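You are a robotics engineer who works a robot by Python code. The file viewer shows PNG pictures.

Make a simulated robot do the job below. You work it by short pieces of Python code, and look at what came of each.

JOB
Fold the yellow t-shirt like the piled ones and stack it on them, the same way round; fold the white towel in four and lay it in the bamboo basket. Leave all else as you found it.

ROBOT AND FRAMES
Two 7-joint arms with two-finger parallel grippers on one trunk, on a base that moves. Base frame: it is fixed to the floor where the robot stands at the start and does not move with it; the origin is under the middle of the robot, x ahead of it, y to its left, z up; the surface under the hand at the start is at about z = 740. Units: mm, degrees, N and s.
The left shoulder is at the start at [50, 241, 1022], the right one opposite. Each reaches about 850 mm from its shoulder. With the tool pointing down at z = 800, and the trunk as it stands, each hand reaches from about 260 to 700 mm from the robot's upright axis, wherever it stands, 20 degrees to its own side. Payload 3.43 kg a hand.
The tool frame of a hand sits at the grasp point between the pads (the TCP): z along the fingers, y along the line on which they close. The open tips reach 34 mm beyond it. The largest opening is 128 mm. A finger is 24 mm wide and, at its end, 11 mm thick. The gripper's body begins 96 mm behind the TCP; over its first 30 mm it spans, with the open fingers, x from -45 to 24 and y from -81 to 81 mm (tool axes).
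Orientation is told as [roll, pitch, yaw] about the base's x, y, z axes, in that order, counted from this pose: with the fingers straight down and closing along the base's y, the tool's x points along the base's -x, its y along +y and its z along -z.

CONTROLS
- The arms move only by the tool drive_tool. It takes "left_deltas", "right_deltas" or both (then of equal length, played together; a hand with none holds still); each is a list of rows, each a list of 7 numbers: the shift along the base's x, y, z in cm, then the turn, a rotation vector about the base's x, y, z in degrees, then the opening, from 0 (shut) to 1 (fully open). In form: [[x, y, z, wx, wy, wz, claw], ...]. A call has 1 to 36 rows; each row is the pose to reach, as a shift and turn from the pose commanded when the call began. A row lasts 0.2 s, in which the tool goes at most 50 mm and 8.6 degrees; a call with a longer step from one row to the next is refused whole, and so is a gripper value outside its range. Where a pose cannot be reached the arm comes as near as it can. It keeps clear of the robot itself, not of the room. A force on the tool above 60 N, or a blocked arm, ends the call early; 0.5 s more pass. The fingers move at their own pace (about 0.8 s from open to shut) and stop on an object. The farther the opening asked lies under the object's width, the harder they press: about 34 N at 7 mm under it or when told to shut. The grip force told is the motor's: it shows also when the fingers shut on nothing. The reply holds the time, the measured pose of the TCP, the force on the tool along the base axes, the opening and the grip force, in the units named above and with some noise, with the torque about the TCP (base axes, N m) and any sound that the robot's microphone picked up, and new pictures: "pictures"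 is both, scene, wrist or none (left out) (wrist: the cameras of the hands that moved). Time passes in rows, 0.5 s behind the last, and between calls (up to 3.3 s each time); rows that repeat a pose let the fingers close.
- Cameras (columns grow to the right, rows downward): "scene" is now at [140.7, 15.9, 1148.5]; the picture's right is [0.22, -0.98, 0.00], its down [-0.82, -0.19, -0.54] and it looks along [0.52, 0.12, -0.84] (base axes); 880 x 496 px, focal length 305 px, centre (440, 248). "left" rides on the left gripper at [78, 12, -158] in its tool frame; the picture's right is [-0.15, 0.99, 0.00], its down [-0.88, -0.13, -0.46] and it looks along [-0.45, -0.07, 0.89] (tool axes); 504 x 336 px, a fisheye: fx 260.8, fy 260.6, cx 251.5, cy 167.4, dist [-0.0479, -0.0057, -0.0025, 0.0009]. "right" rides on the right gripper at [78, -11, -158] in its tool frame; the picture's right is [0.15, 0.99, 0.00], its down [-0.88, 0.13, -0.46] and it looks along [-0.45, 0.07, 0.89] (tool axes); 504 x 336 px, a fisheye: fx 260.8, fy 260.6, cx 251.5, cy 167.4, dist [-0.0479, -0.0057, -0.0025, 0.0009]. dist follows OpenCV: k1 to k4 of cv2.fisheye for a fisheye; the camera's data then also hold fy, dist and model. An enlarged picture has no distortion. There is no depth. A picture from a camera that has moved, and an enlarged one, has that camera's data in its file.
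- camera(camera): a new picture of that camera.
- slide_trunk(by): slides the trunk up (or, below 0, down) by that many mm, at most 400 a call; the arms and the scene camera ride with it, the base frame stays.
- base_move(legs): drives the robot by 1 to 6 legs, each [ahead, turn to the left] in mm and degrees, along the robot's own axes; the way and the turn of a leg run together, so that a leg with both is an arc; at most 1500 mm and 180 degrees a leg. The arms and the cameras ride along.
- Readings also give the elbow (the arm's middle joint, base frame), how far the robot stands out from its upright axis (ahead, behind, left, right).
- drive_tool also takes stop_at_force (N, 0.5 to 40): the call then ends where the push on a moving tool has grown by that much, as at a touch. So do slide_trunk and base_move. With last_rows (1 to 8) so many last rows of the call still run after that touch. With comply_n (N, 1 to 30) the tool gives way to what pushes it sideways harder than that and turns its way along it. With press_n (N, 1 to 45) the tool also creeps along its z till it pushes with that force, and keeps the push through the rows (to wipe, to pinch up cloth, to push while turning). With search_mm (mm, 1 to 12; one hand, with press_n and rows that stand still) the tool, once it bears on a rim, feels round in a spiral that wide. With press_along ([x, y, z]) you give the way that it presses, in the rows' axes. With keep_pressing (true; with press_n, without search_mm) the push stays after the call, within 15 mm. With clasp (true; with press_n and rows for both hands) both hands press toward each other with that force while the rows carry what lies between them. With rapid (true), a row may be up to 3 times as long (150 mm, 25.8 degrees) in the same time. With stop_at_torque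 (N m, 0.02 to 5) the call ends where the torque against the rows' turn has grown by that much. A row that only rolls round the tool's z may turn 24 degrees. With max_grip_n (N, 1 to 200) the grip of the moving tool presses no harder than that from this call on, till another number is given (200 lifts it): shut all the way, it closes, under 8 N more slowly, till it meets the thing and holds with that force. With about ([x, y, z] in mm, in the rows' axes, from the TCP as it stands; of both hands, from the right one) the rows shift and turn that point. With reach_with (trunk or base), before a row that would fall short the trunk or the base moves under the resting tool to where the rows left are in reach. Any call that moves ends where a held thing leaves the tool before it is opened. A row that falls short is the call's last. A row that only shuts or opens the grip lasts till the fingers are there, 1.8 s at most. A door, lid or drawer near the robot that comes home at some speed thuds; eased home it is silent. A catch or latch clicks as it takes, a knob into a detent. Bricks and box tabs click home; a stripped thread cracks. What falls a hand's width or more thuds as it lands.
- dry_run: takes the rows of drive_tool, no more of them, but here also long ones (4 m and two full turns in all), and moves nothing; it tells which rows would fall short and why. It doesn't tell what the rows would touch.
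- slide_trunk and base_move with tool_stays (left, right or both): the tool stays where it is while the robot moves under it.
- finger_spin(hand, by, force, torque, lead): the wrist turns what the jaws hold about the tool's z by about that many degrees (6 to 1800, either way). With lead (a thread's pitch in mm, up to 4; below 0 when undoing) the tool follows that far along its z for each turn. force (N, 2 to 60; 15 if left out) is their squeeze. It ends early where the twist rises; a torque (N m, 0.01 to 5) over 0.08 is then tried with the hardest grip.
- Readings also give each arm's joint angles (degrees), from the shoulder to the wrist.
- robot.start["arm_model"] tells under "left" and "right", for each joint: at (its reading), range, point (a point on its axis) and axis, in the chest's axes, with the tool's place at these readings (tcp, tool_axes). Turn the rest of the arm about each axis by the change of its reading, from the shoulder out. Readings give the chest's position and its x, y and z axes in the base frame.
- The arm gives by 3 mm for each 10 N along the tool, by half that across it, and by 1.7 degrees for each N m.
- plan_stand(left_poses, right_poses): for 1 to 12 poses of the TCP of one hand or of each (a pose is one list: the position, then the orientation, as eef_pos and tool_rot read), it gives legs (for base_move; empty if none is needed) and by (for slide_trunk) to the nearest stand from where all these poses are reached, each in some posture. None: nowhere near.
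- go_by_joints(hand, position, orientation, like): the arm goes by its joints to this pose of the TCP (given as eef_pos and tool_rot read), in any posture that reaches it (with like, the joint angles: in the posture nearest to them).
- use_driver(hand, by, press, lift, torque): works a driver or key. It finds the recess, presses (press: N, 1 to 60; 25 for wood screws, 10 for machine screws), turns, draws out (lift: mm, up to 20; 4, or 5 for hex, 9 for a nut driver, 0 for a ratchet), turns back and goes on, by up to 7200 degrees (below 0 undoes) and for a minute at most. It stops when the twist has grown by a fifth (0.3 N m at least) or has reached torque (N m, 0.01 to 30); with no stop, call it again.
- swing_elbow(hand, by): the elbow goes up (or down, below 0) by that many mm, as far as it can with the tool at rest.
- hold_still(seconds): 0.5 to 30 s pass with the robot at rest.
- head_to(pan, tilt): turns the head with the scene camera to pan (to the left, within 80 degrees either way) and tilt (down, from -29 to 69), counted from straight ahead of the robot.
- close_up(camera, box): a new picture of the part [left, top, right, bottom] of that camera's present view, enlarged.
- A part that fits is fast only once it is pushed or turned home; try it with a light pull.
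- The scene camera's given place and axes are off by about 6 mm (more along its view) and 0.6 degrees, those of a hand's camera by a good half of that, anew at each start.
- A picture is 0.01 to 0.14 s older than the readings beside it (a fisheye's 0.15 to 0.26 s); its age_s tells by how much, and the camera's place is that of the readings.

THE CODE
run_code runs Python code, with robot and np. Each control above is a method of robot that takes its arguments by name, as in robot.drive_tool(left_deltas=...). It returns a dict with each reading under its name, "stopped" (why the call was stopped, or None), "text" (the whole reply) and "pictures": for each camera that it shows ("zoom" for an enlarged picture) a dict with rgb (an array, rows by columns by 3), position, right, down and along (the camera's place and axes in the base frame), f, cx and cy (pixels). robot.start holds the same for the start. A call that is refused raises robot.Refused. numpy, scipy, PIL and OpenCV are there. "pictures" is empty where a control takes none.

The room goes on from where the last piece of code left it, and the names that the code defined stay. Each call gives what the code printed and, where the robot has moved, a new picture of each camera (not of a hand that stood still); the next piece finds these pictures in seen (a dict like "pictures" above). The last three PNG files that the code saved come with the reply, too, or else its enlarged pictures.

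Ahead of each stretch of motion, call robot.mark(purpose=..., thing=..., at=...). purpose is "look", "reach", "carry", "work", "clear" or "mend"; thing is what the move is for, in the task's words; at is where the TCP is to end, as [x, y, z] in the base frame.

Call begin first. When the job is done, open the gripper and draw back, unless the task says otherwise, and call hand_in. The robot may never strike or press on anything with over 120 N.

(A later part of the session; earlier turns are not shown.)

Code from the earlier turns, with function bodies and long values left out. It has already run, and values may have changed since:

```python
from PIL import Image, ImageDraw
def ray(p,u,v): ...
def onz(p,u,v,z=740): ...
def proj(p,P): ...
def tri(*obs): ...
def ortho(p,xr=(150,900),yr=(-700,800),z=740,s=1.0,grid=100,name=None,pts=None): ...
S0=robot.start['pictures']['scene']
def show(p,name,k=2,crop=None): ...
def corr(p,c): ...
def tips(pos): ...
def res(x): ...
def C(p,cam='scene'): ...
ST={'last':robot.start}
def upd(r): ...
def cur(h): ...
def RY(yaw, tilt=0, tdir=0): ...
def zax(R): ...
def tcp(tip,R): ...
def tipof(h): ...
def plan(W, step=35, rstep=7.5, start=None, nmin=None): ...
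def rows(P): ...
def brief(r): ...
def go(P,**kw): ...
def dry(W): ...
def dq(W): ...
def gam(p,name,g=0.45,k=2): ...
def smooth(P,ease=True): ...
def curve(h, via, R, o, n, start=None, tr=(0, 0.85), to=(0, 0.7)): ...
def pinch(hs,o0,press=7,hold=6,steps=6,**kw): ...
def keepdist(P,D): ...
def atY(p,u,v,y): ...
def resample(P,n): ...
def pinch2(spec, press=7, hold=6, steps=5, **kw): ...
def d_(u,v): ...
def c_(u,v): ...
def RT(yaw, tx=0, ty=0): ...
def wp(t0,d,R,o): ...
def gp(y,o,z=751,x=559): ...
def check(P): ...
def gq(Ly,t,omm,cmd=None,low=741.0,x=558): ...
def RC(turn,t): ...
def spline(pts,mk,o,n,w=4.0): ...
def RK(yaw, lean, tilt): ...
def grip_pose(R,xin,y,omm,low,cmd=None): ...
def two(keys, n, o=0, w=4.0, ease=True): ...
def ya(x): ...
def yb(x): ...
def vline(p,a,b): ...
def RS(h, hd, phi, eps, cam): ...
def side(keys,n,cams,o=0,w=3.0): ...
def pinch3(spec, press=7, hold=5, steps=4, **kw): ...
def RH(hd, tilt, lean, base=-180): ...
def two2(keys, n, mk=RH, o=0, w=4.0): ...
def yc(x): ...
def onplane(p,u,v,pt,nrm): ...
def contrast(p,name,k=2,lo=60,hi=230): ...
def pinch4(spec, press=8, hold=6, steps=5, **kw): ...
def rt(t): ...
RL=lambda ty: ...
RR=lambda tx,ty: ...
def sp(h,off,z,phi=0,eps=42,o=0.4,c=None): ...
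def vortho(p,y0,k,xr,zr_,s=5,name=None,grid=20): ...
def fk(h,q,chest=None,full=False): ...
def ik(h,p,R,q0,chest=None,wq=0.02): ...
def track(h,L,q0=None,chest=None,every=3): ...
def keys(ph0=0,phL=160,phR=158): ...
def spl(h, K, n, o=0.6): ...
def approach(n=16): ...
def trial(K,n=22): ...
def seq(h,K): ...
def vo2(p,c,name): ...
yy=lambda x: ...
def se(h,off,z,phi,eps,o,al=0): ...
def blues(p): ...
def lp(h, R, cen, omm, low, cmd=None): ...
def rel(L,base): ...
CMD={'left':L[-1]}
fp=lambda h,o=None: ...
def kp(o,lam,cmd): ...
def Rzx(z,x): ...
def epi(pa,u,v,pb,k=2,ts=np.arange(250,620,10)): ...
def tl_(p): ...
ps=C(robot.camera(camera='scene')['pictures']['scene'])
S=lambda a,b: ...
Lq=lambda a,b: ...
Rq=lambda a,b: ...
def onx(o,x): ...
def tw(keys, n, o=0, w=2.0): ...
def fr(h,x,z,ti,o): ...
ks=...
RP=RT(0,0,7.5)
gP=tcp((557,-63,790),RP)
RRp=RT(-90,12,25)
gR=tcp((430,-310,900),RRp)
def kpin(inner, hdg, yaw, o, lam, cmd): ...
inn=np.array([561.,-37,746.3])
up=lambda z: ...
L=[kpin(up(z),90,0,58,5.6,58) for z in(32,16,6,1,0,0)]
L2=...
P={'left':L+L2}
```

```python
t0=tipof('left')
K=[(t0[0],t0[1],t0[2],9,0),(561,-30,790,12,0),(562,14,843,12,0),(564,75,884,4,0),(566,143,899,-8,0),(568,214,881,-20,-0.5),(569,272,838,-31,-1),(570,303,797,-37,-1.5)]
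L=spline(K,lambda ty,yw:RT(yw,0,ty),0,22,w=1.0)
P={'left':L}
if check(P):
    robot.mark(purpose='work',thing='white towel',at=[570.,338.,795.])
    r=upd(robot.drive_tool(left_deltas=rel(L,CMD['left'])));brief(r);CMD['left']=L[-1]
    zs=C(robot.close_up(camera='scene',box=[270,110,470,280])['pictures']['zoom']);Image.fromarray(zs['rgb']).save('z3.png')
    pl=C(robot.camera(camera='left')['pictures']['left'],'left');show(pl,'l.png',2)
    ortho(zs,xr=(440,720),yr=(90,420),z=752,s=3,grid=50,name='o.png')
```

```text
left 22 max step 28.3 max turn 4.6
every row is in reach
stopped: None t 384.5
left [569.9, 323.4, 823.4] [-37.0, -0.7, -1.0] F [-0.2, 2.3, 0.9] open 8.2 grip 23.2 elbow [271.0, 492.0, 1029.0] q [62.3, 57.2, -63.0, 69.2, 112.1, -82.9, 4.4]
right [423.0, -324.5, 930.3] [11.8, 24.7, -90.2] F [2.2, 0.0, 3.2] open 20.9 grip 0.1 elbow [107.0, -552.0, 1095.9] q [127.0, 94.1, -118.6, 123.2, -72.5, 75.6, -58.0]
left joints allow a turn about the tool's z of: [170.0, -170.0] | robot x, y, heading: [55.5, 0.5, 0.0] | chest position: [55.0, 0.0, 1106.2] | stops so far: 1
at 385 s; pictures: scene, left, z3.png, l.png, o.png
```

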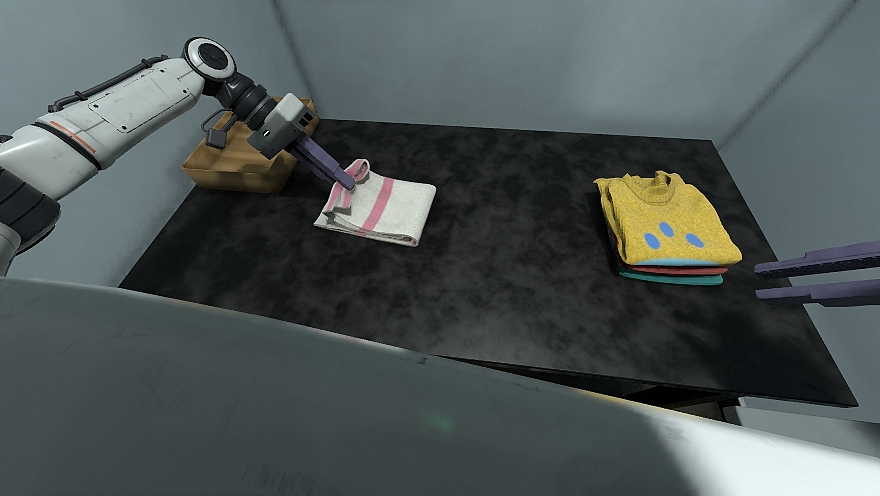

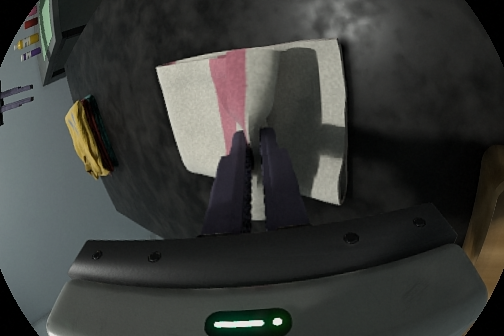

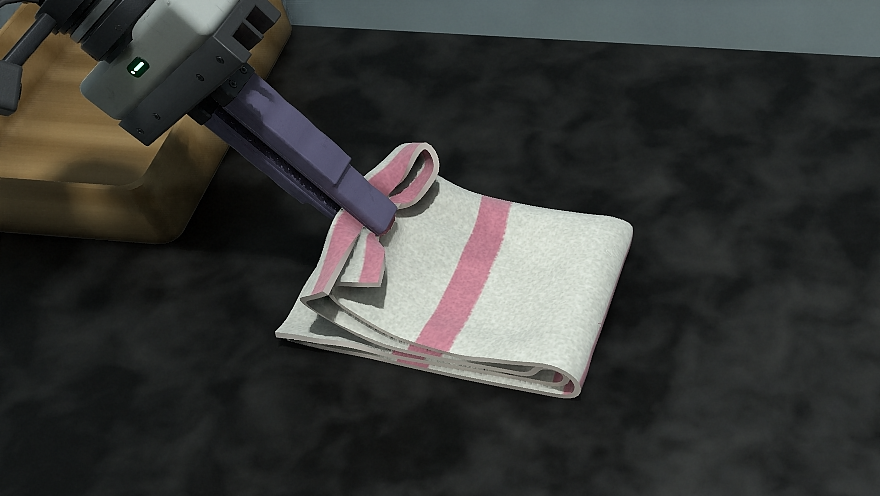

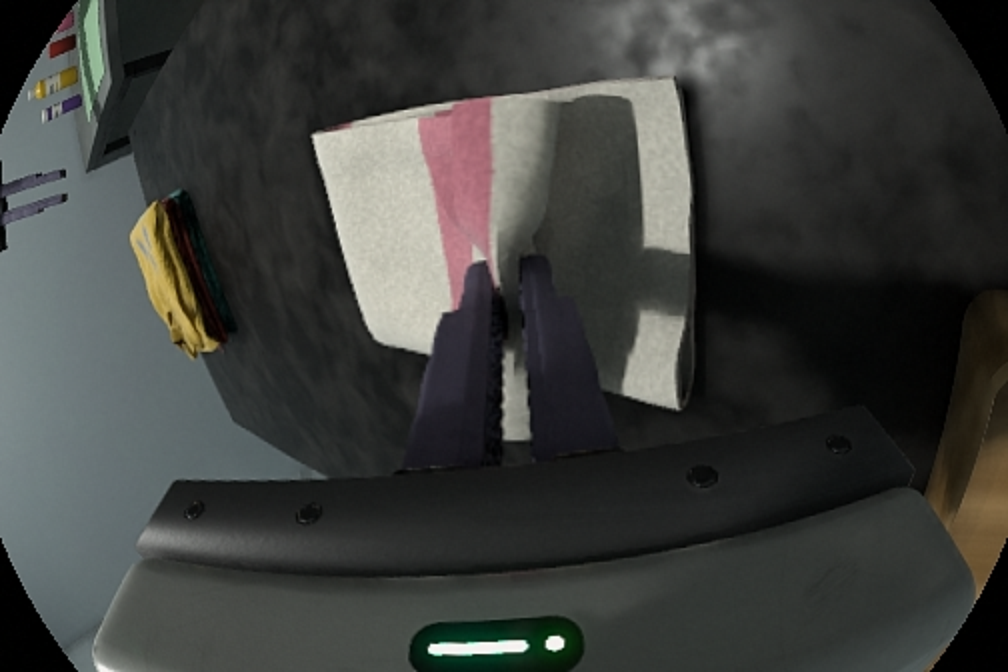

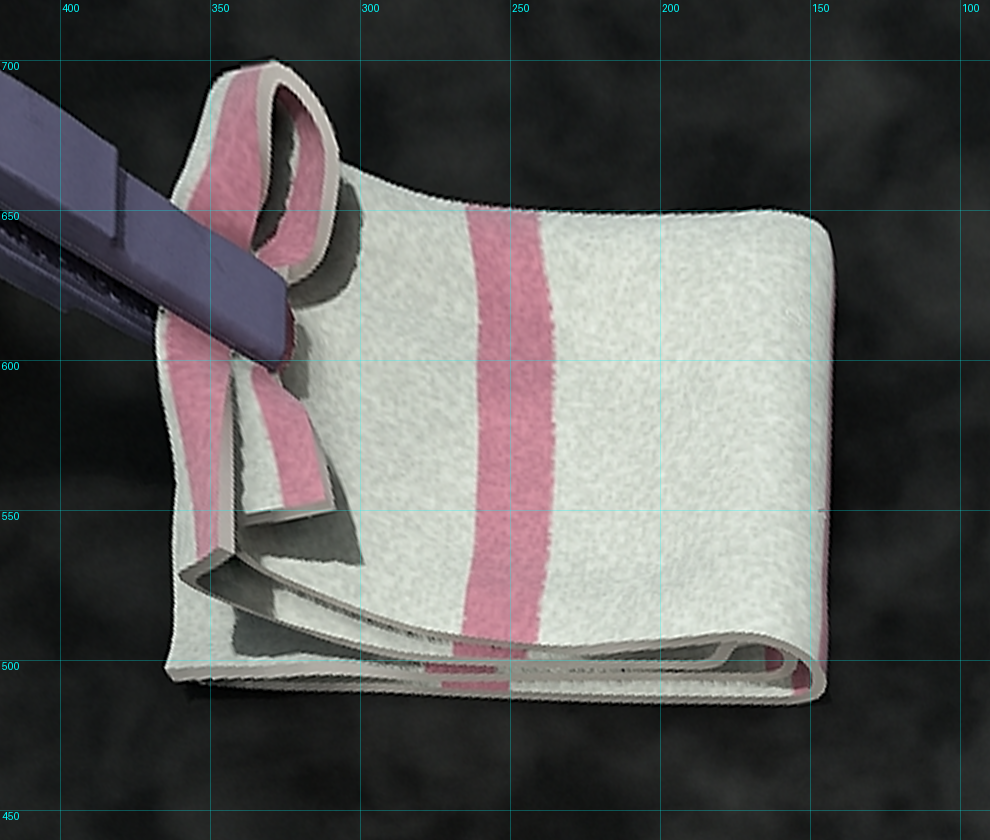

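```python
ks=[(311,784,-38,0),(317,774,-39,0),(318,773,-39,0.14),(321,774,-38,0.26),(330,774,-37,0.30),(345,773,-35,0.30),(363,772,-33,0.30),(381,773,-30,0.30),(394,782,-26,0.34),(394,802,-21,0.42),(380,818,-16,0.52)]
L=[(tcp((570,y,z),RT(-1.5,0,ty)),RT(-1.5,0,ty),o) for y,z,ty,o in ks]
if check({'left':L}):
    robot.mark(purpose='work',thing='white towel',at=[float(v) for v in L[-1][0]])
    r=upd(robot.drive_tool(left_deltas=rel(L,CMD['left'])));brief(r);CMD['left']=L[-1]
    zs=C(robot.close_up(camera='scene',box=[270,110,470,280])['pictures']['zoom']);Image.fromarray(zs['rgb']).save('z3.png')
    pl=C(robot.camera(camera='left')['pictures']['left'],'left')
    ortho(zs,xr=(440,720),yr=(90,420),z=752,s=3,grid=50,name='o.png')
    ortho(pl,xr=(440,720),yr=(90,420),z=755,s=3,grid=50,name='ol.png')
```

```text
left 11 max step 23.9 max turn 5.0
every row is in reach
stopped: None t 387.2
left [569.5, 390.2, 850.8] [-15.7, -0.7, -1.1] F [-3.3, 2.6, 2.4] open 66.1 grip 0.1 elbow [271.0, 500.0, 1062.0] q [72.2, 59.7, -68.0, 74.2, 94.9, -90.0, 11.8]
right [423.0, -324.3, 930.4] [11.8, 24.6, -90.2] F [2.3, 0.5, 3.0] open 20.9 grip 0.1 elbow [107.0, -552.0, 1097.0] q [126.9, 94.1, -118.7, 123.2, -72.6, 75.4, -58.1]
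left joints allow a turn about the tool's z of: [180.0, -160.0] | robot x, y, heading: [55.5, 0.5, 0.0] | chest position: [55.0, 0.2, 1107.2] | stops so far: 1
at 387 s; pictures: scene, left, z3.png, o.png, ol.png
```

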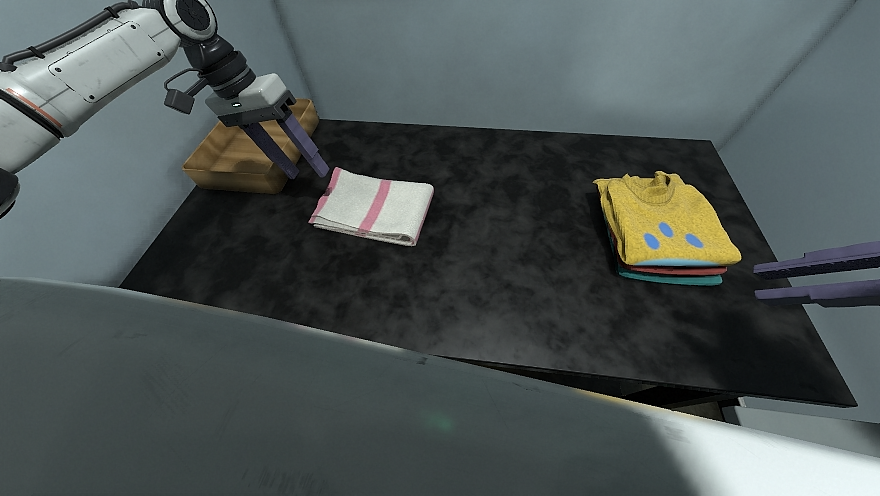

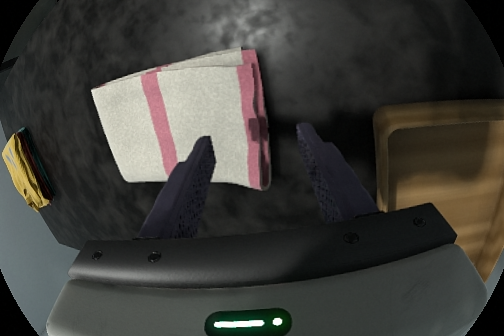

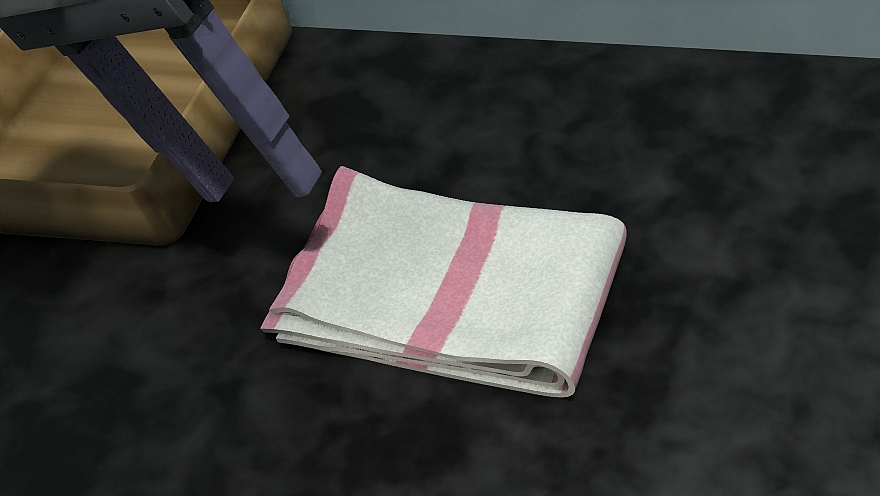

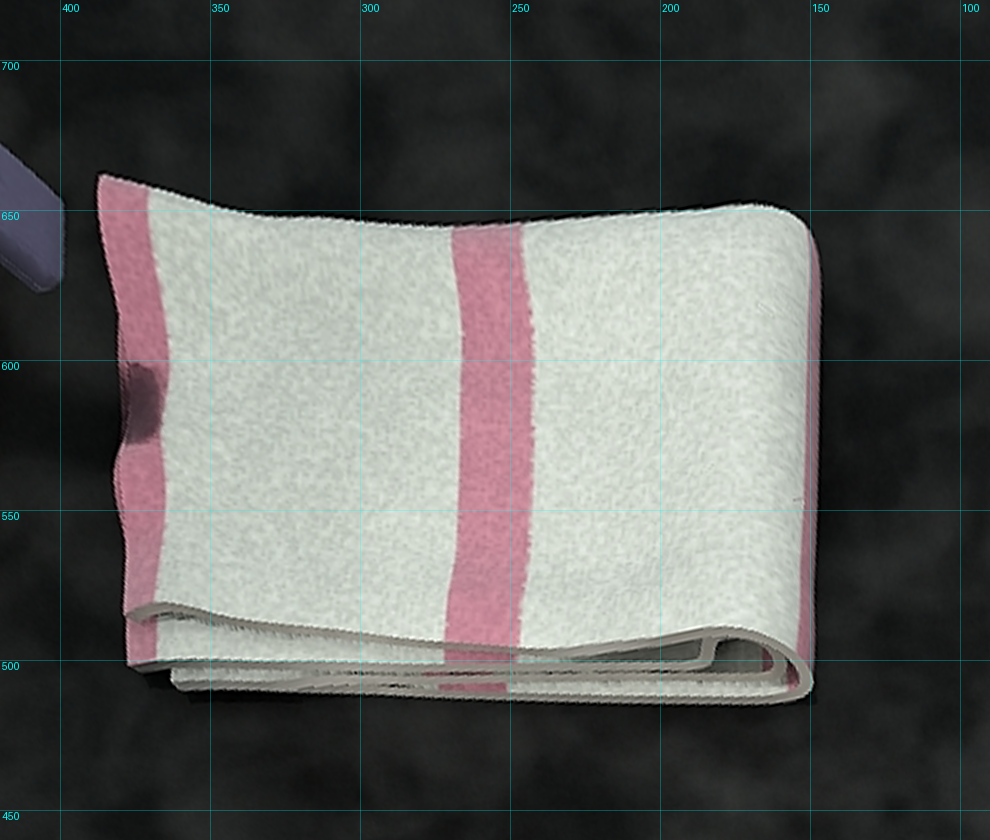

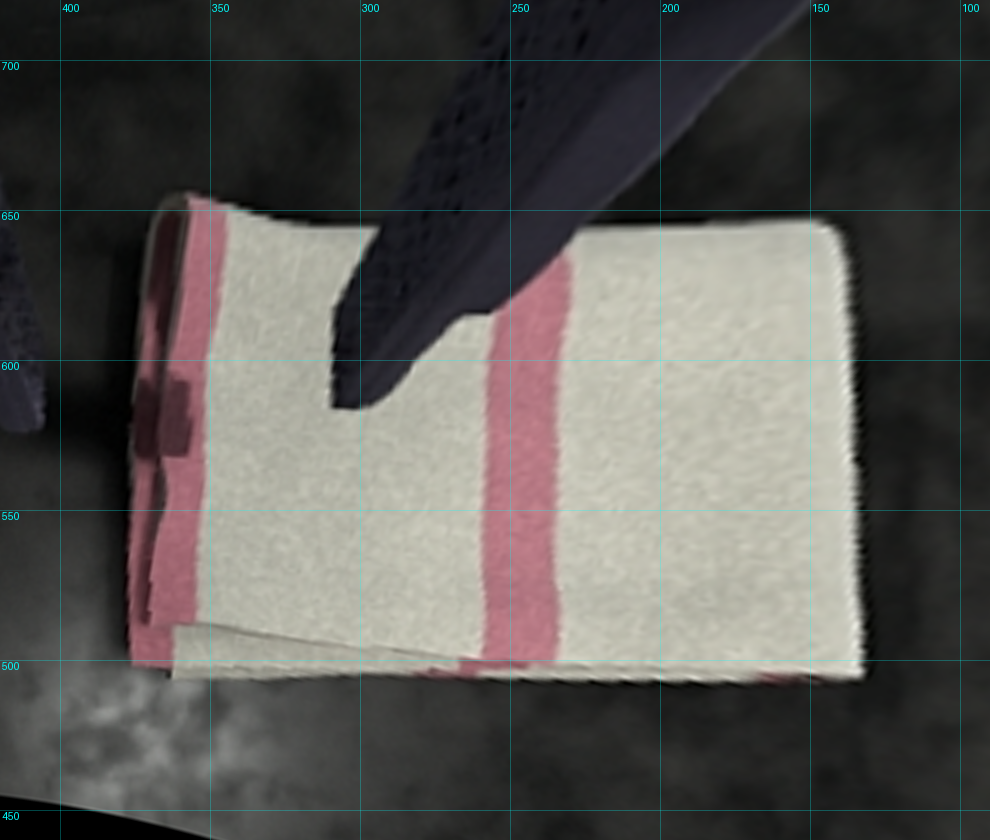

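```python
pl=C(robot.camera(camera='left')['pictures']['left'],'left');show(pl,'l.png',4,crop=(340,60,504,300))
Image.fromarray(ST.get('dummy',np.zeros((2,2,3),np.uint8)))
zb=C(robot.close_up(camera='scene',box=[170,80,340,205])['pictures']['zoom']);Image.fromarray(zb['rgb']).save('z3.png')
old=[k for k,v in globals().items() if isinstance(v,dict) and 'rgb' in v];print(old)
show(ps,'s.png',6,crop=(170,80,340,205))
```

```text
['S0', 'L0', 'R0', 'Zp', 'Zt', 'Zs', 'ZR', 'ZL', 'ZLt', 'cz', 'pl', 'pr', 'zt', 'A1', 'A3', 'L1', 'ZP2', 'Z', 'ZRr', 'Zq', 'Za', 'Zb', 'Zc', 'Zd', 'Zl', 'Zr', 'Rw', 'Lw', 'Zp3', 'Zs2', 'Sx', 'S1', 'Zw', 'Zu', 'ps', 'z2', 'zr', 'zl', 'zrc', 'zlc', 'zp', 'zs', 'zl2', 'zb']
at 387 s; pictures: l.png, z3.png, s.png
```

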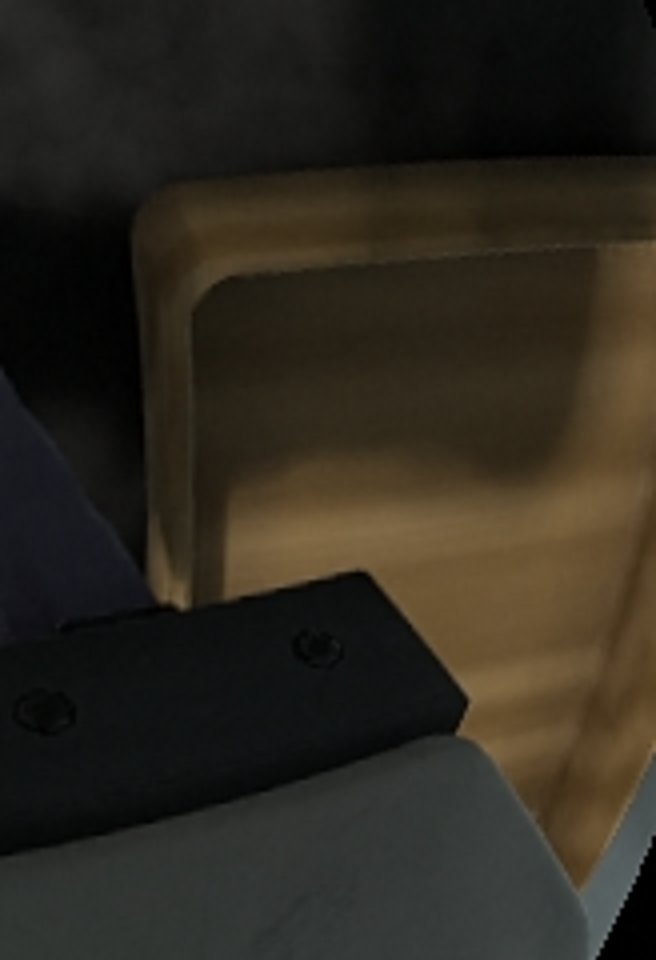

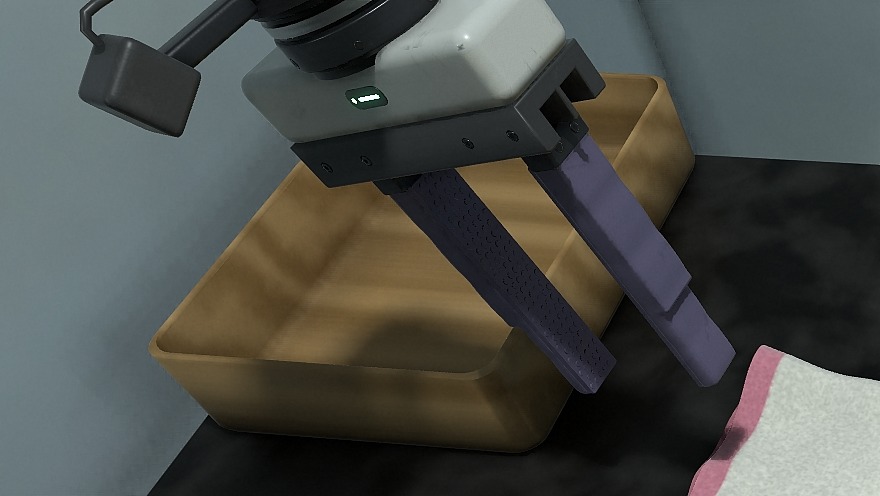

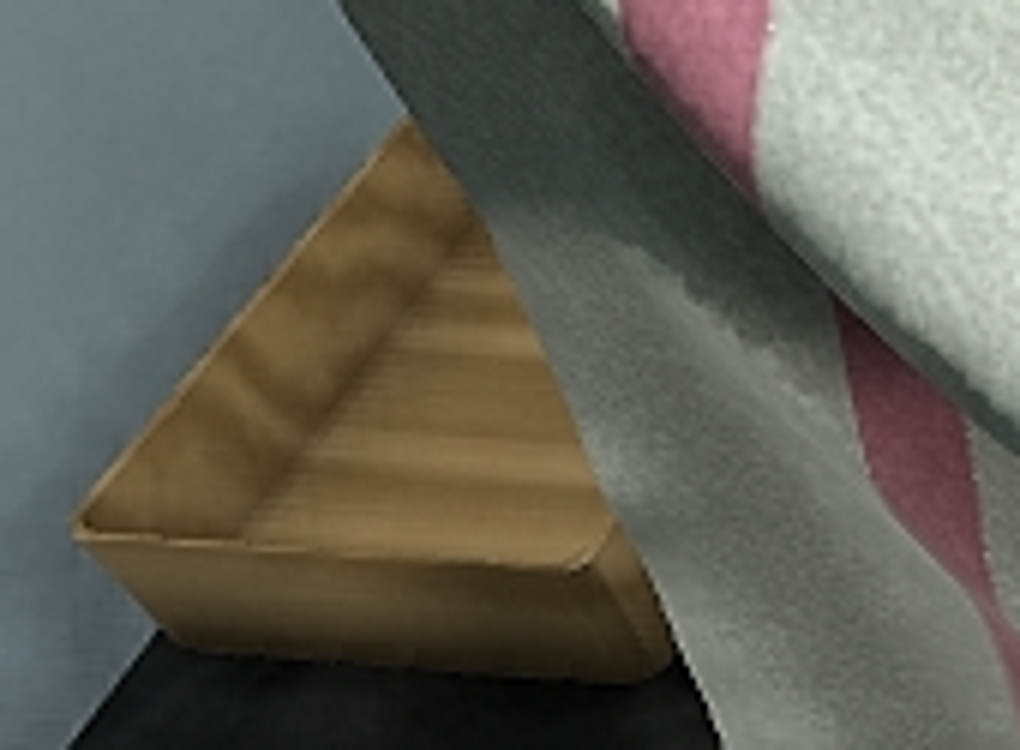

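```python
Lb=lambda a,b:(pl,340+(a+.5)/4-.5,60+(b+.5)/4-.5)
print('rim corner',tri((zb,487,372),Lb(203,287)))
zrim=tri((zb,487,372),Lb(203,287))[0][2]
for k in('S0','S1','Sx'):print(k,globals()[k]['position'],globals()[k]['rgb'].shape)
a=ortho(zb,xr=(500,900),yr=(430,760),z=zrim,s=2,grid=50)
b=ortho(zb,xr=(500,900),yr=(430,760),z=743,s=2,grid=50)
I=Image.new('RGB',(a.width*2,a.height));I.paste(a,(0,0));I.paste(b,(a.width,0));I.save('o.png')
s0=C(S0) if 'corr' not in S0 else S0
a=ortho(s0,xr=(500,900),yr=(430,760),z=zrim,s=2,grid=50)
b=ortho(s0,xr=(500,900),yr=(430,760),z=743,s=2,grid=50)
I=Image.new('RGB',(a.width*2,a.height));I.paste(a,(0,0));I.paste(b,(a.width,0));I.save('ol.png')
```

```text
rim corner (array([573.8, 492.7, 792. ]), [0.6, 0.6])
S0 [ 140.7   15.9 1148.5] (496, 880, 3)
S1 [ 190.7   23.3 1155.5] (496, 880, 3)
Sx [ 135.8   23.2 1155.5] (496, 880, 3)
at 387 s; pictures: o.png, ol.png
```

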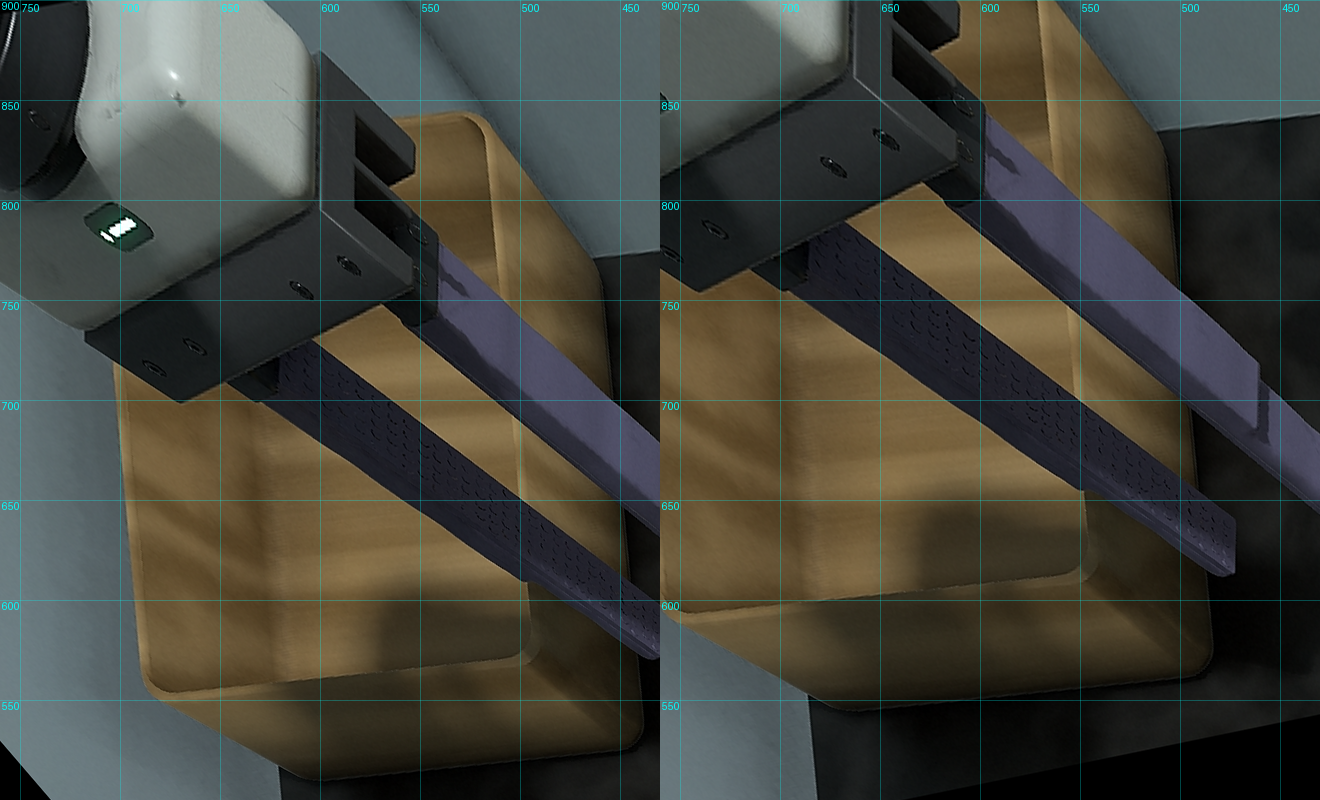

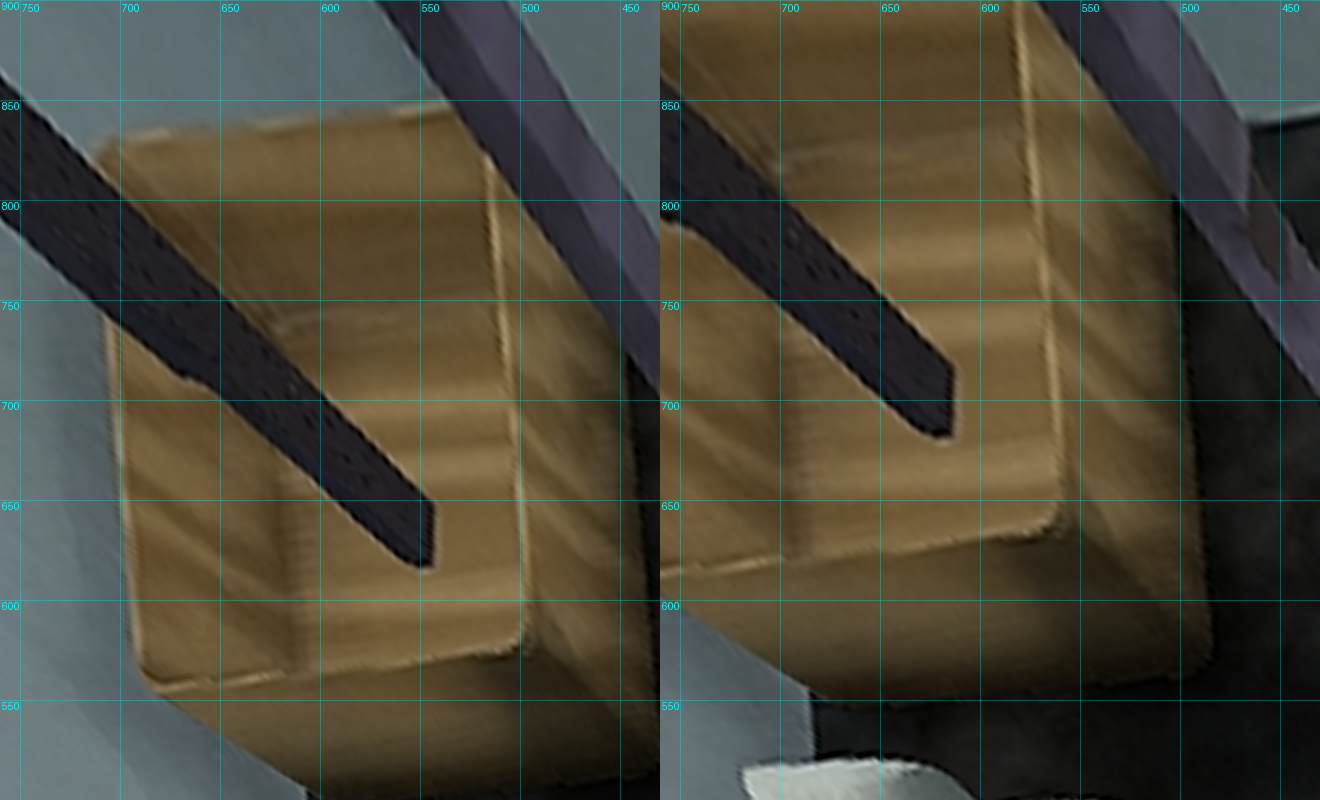

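```python
inn=np.array([571.,306,752.3])
up=lambda z,dy=0:inn+np.array([0,dy,z])
L=[kpin(up(56,28),-90,-1,72,13,72),kpin(up(38,10),-90,-1,74,10.5,74),kpin(up(20,2),-90,-1,74,9,74)]+[kpin(up(z),-90,-1,74,8.5,74) for z in(8,2,0,0)]
L2=[kpin(inn,-90,-1,o,lam,c) for o,lam,c in[(74,8.5,66),(68,9,57),(59,10.2,48),(50,11.5,39),(41,13,30),(33,14.4,21),(26,15.6,10),(22,16,0),(21,16,0)]]
P={'left':L+L2}
if check(P):
    robot.mark(purpose='reach',thing='white towel',at=[float(v) for v in L2[-1][0]])
    r=upd(robot.drive_tool(left_deltas=rel(L,CMD['left'])));brief(r);print(tipof('left'),L[-1][0]+34*zax(L[-1][1]))
    CMD['left']=L[-1]
    Fz=r['left_wrist_force'][2]
    zs=C(robot.close_up(camera='scene',box=[260,130,420,260])['pictures']['zoom']);Image.fromarray(zs['rgb']).save('z2.png')
    zl=C(robot.close_up(camera='left',box=[150,20,350,220])['pictures']['zoom'],'left');Image.fromarray(zl['rgb']).save('z1.png')
```

```text
left 16 max step 24.4 max turn 2.7
every row is in reach
stopped: None t 388.7
left [571.0, 347.5, 781.8] [-8.8, -0.3, -1.2] F [-2.3, 2.1, 4.4] open 74.3 grip 0.2 elbow [288.0, 483.0, 1041.0] q [68.4, 54.7, -74.0, 79.1, 86.4, -82.4, 21.0]
right [422.9, -324.5, 930.4] [11.9, 24.7, -90.2] F [2.0, 0.4, 2.8] open 20.9 grip 0.1 elbow [107.0, -552.0, 1097.0] q [126.9, 94.1, -118.7, 123.2, -72.6, 75.4, -58.1]
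left joints allow a turn about the tool's z of: [190.0, -150.0] | robot x, y, heading: [55.5, 0.5, 0.0] | chest position: [54.8, -0.1, 1107.2] | stops so far: 1
[571.1 342.3 748.2] [571.  342.6 746.8]
at 389 s; pictures: scene, left, z2.png, z1.png
```

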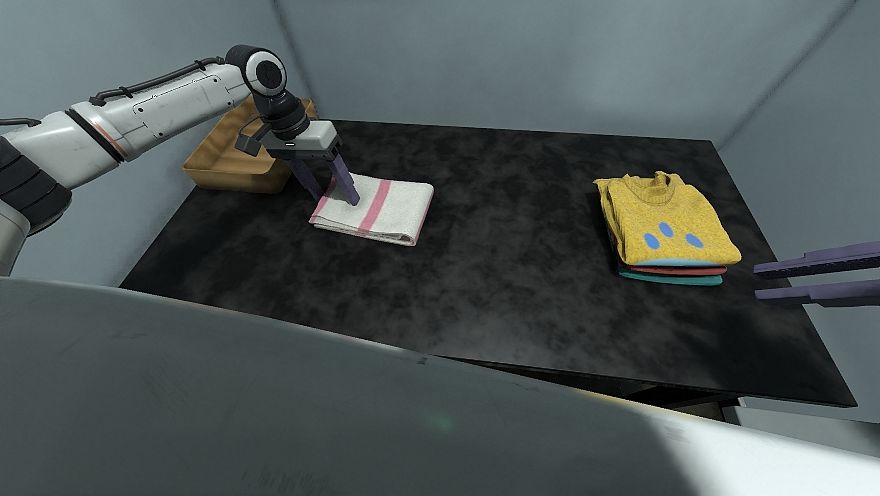

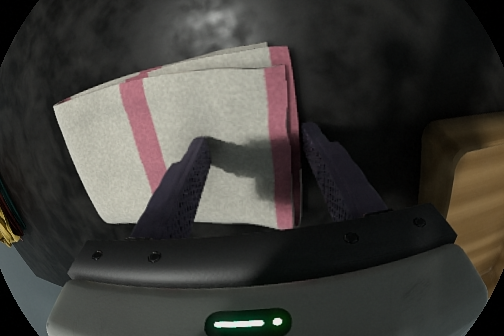

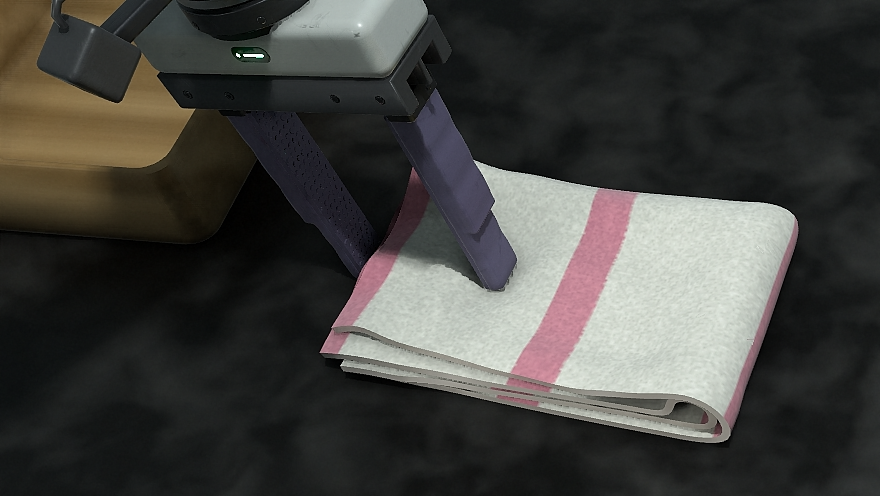

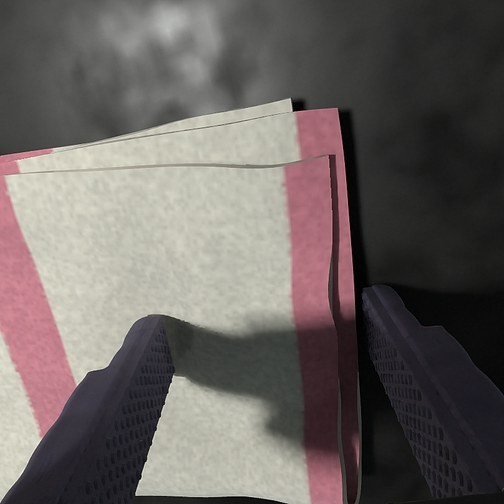

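```python
inn2=inn+np.array([0,0,-1.0])
L2=[kpin(inn2,-90,-1,o,lam,c) for o,lam,c in[(74,8.7,66),(68,9.2,57),(59,10.5,48),(50,12,39),(41,13.8,30),(33,15.6,21),(26,17,10),(22,17.5,0),(21,17.5,0)]]
r=upd(robot.drive_tool(left_deltas=rel(L2,CMD['left'])));brief(r);print(tipof('left'));CMD['left']=L2[-1]
zs=C(robot.close_up(camera='scene',box=[280,140,440,260])['pictures']['zoom']);Image.fromarray(zs['rgb']).save('z2.png')
zl=C(robot.close_up(camera='left',box=[150,20,350,220])['pictures']['zoom'],'left');Image.fromarray(zl['rgb']).save('z1.png')
```

```text
stopped: None t 391.1
left [571.5, 326.7, 783.0] [-17.5, -0.6, -1.1] F [-0.6, 1.6, 5.7] open 13.9 grip 31.8 elbow [284.0, 484.0, 1033.0] q [65.5, 54.9, -70.6, 77.3, 93.3, -80.0, 17.3]
right [422.8, -324.5, 930.4] [11.9, 24.7, -90.2] F [2.2, 0.7, 3.0] open 20.9 grip 0.1 elbow [107.0, -552.0, 1097.0] q [127.0, 94.1, -118.7, 123.2, -72.6, 75.4, -58.1]
left joints allow a turn about the tool's z of: [190.0, -150.0] | robot x, y, heading: [55.5, 0.5, 0.0] | chest position: [54.7, 0.0, 1107.1] | stops so far: 1
[571.6 316.5 750.6]
at 391 s; pictures: scene, left, z2.png, z1.png
```

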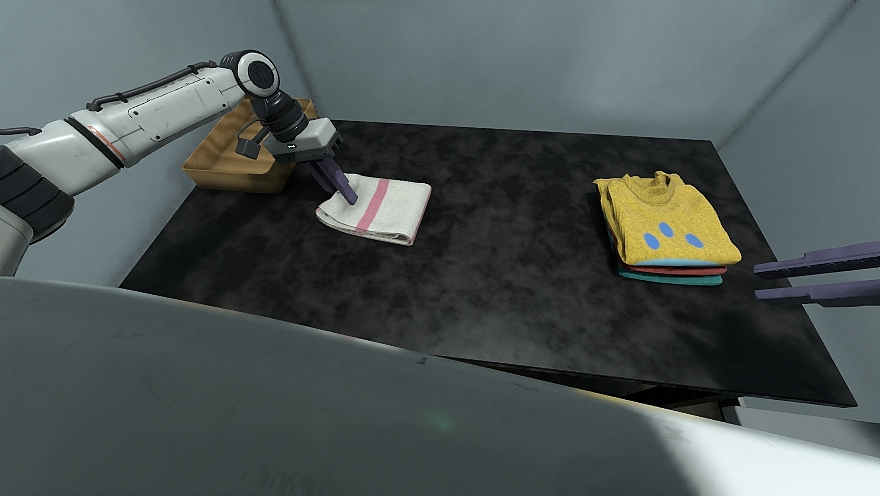

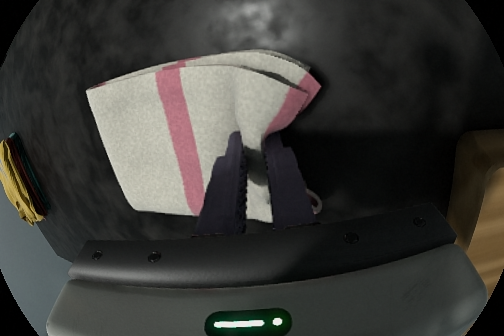

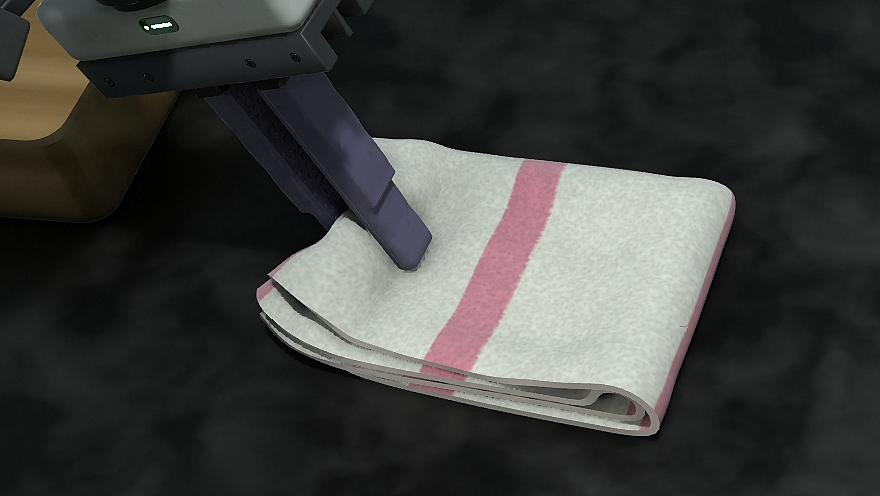

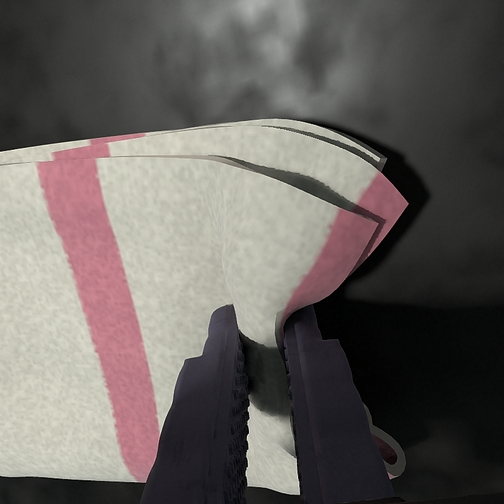

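```python
t0=CMD['left'][0]+34*zax(CMD['left'][1])
K=[(t0[0],t0[1],t0[2],17.5,-1),(571,312,785,22,-1),(571,300,825,28,0),(572,287,858,32,3)]
mk=lambda lam,yw:RY(yw,lam,yw-90)
L=spline(K,mk,0,8,w=1.0)
if check({'left':L}):
    robot.mark(purpose='carry',thing='white towel',at=[630.,587.,800.])
    r=upd(robot.drive_tool(left_deltas=rel(L,CMD['left'])));brief(r);CMD['left']=L[-1]
    zs=C(robot.close_up(camera='scene',box=[280,110,460,260])['pictures']['zoom']);Image.fromarray(zs['rgb']).save('z2.png')
    zl=C(robot.close_up(camera='left',box=[130,0,380,240])['pictures']['zoom'],'left');Image.fromarray(zl['rgb']).save('z1.png')
```

```text
left 8 max step 16.4 max turn 2.6
every row is in reach
stopped: None t 393.3
left [571.3, 304.9, 887.1] [-32.0, 0.1, 2.7] F [-2.5, 1.9, 0.5] open 13.1 grip 29.5 elbow [274.0, 496.0, 1056.0] q [70.1, 58.5, -63.5, 78.3, 108.1, -86.0, 20.1]
right [423.1, -324.4, 930.3] [11.8, 24.7, -90.2] F [2.2, 0.6, 2.5] open 20.9 grip 0.1 elbow [107.0, -552.0, 1097.0] q [126.9, 94.1, -118.7, 123.3, -72.7, 75.3, -58.1]
left joints allow a turn about the tool's z of: [190.0, -150.0] | robot x, y, heading: [55.5, 0.5, 0.0] | chest position: [55.1, 0.1, 1107.6] | stops so far: 1
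at 394 s; pictures: scene, left, z2.png, z1.png
```

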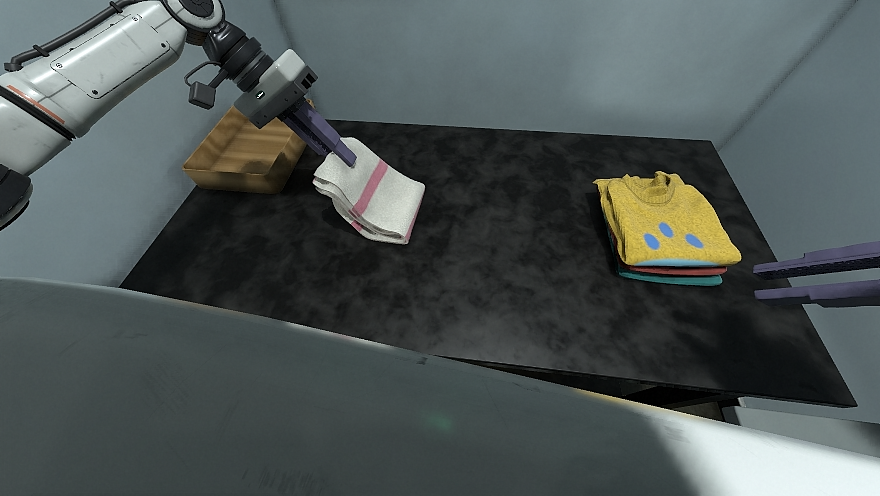

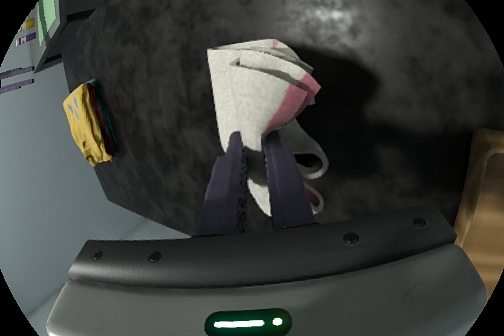

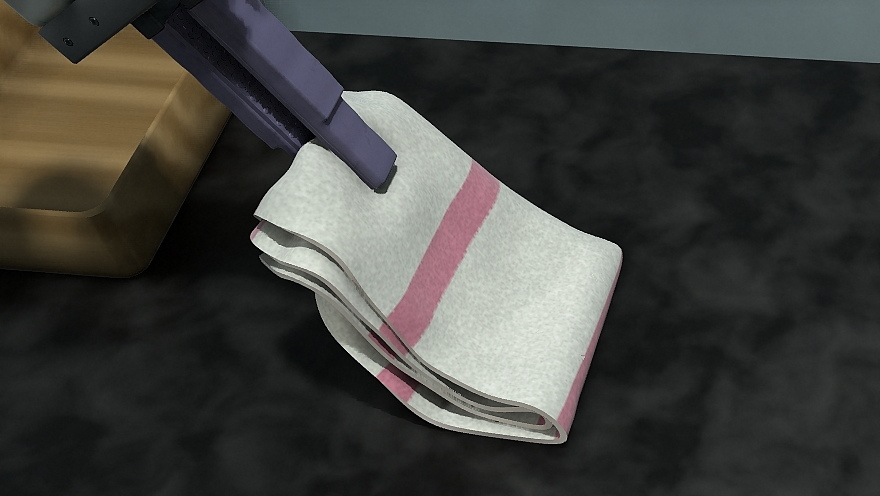

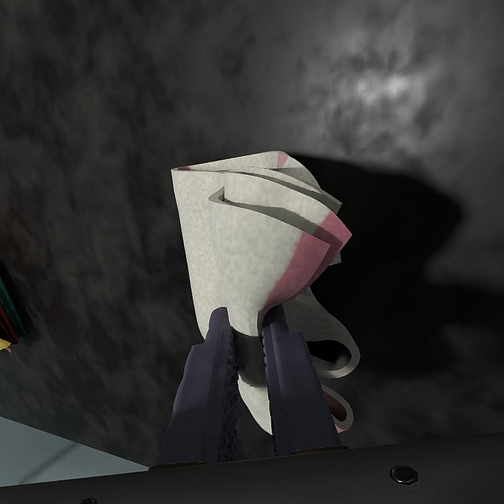

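```python
zl=C(robot.close_up(camera='left',box=[240,25,350,225])['pictures']['zoom'],'left');Image.fromarray(gam(zl['rgb']) if False else (255*(zl['rgb']/255.)**0.6).astype(np.uint8)).resize((1008,1008),Image.BICUBIC).save('z1.png')
zs=C(robot.close_up(camera='scene',box=[295,140,415,250])['pictures']['zoom']);Image.fromarray((255*(zs['rgb']/255.)**0.8).astype(np.uint8)).resize((1320,744),Image.BICUBIC).save('z2.png')
```

```text
at 394 s; pictures: z1.png, z2.png
```

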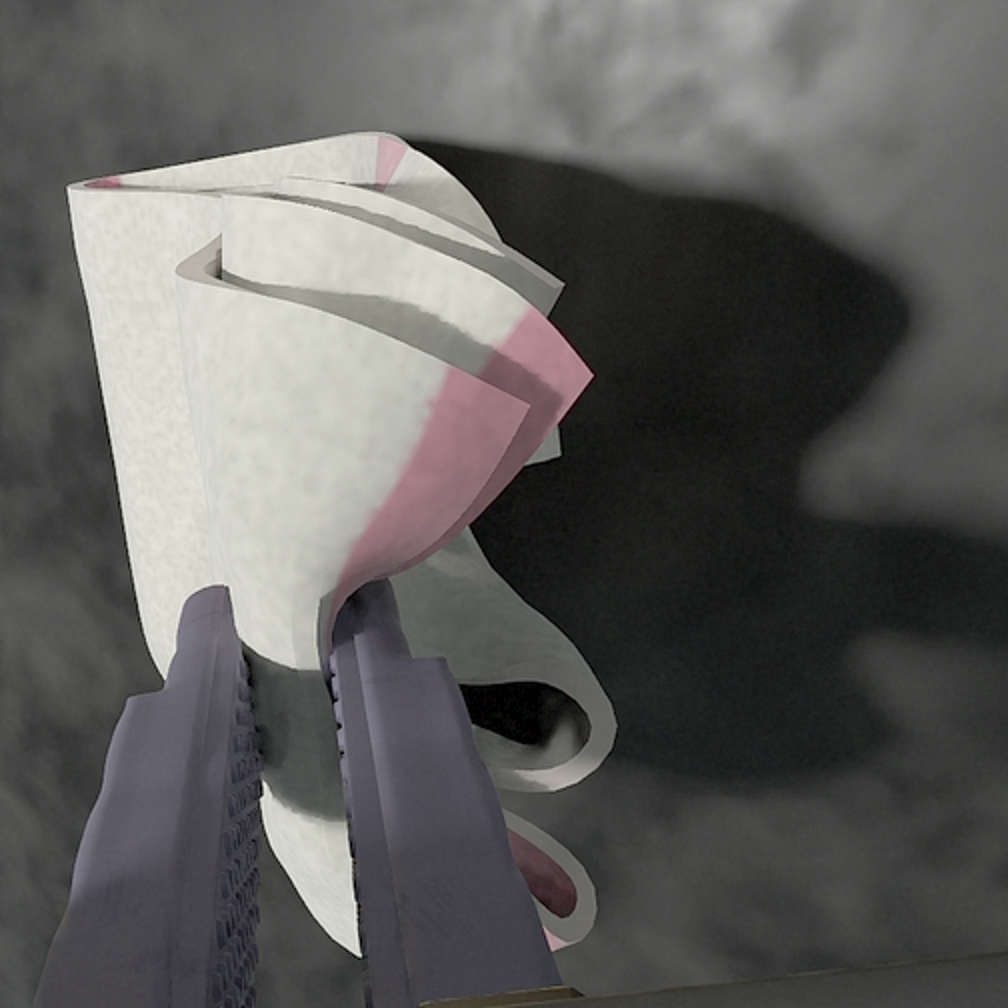

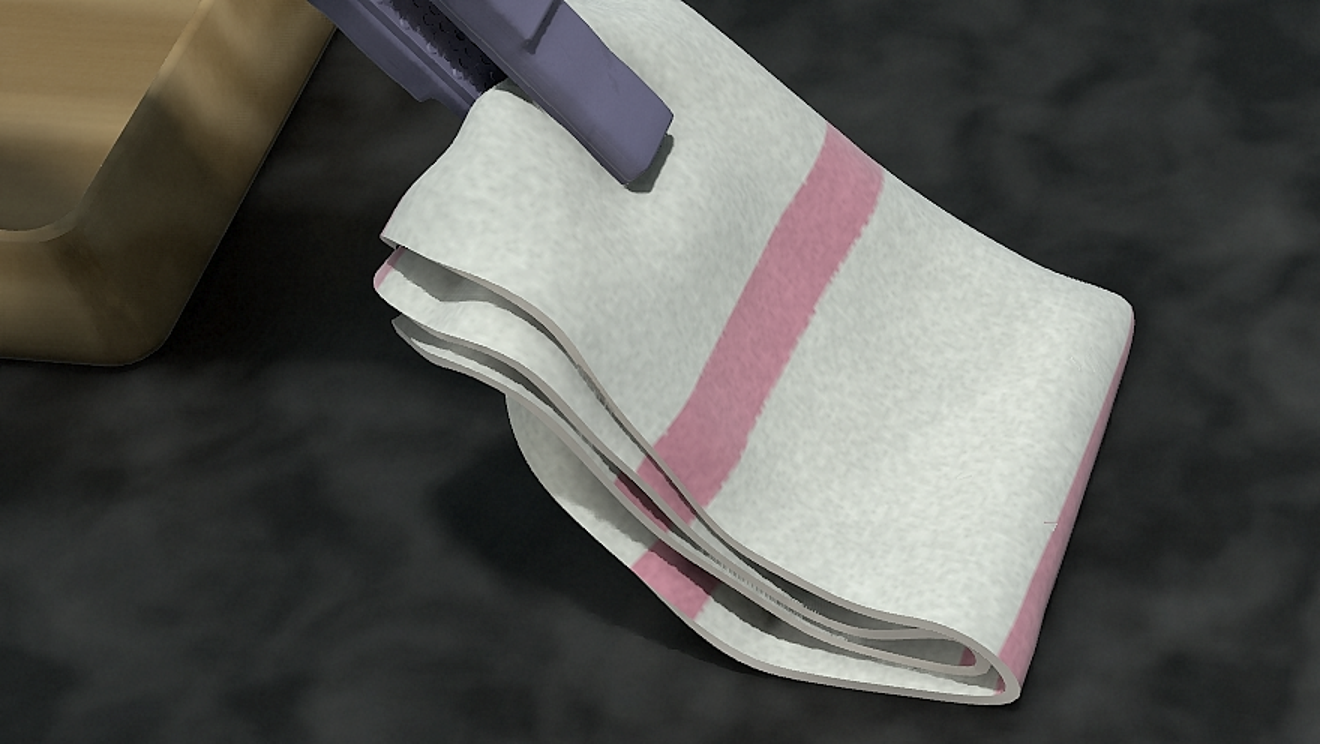

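```python
S=lambda a,b:(zs,a/1.5,b/1.5);Lq=lambda a,b:(zl,a/2,b/2)
print('stripe lo',tri(S(695,618),Lq(378,133)),'stripe hi',tri(S(635,567),Lq(405,143)))
print('3rd corner',tri(S(395,322),Lq(565,285)),'2nd',tri(S(375,285),Lq(594,376)),'top',tri(S(383,236),Lq(529,405)))
o,d=ray(*Lq(560,455))
for t in range(180,330,15):
    p=o+d*t;u,v=proj(zs,p[None]);print(t,p.round(),(u*1.5).round(),(v*1.5).round())
for uv in[(445,175),(480,210),(500,240)]:
    best=min([tri(S(*q),Lq(*uv)) for q in[(600,535),(570,508),(540,480),(520,445),(510,415),(507,395)]],key=lambda x:x[1][0]);print(uv,best)
print(tipof('left'))
```

```text
stripe lo (array([493.7, 261.1, 761. ]), [0.0, 0.0]) stripe hi (array([496.1, 275.9, 778. ]), [0.2, 0.2])
3rd corner (array([515.7, 332.9, 844. ]), [0.5, 0.5]) 2nd (array([525.9, 340.2, 848.3]), [1.7, 1.7]) top (array([528.4, 334.6, 862.7]), [0.2, 0.2])
180 [539. 335. 850.] [414.] [244.]
195 [543. 330. 837.] [454.] [273.]
210 [546. 326. 823.] [492.] [301.]
225 [550. 321. 809.] [528.] [328.]
240 [554. 316. 796.] [563.] [353.]
255 [558. 312. 782.] [596.] [378.]
270 [562. 307. 768.] [628.] [401.]
285 [566. 302. 755.] [659.] [424.]
300 [570. 297. 741.] [688.] [445.]
315 [574. 293. 727.] [717.] [466.]
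(445, 175) (array([501. , 297.4, 805.7]), [0.2, 0.2])
(480, 210) (array([507.6, 305.4, 810. ]), [0.6, 0.6])
(500, 240) (array([512.2, 308. , 805.5]), [0.6, 0.6])
[572.1 286.9 858.3]
at 394 s; pictures: none, as the robot has not moved
```

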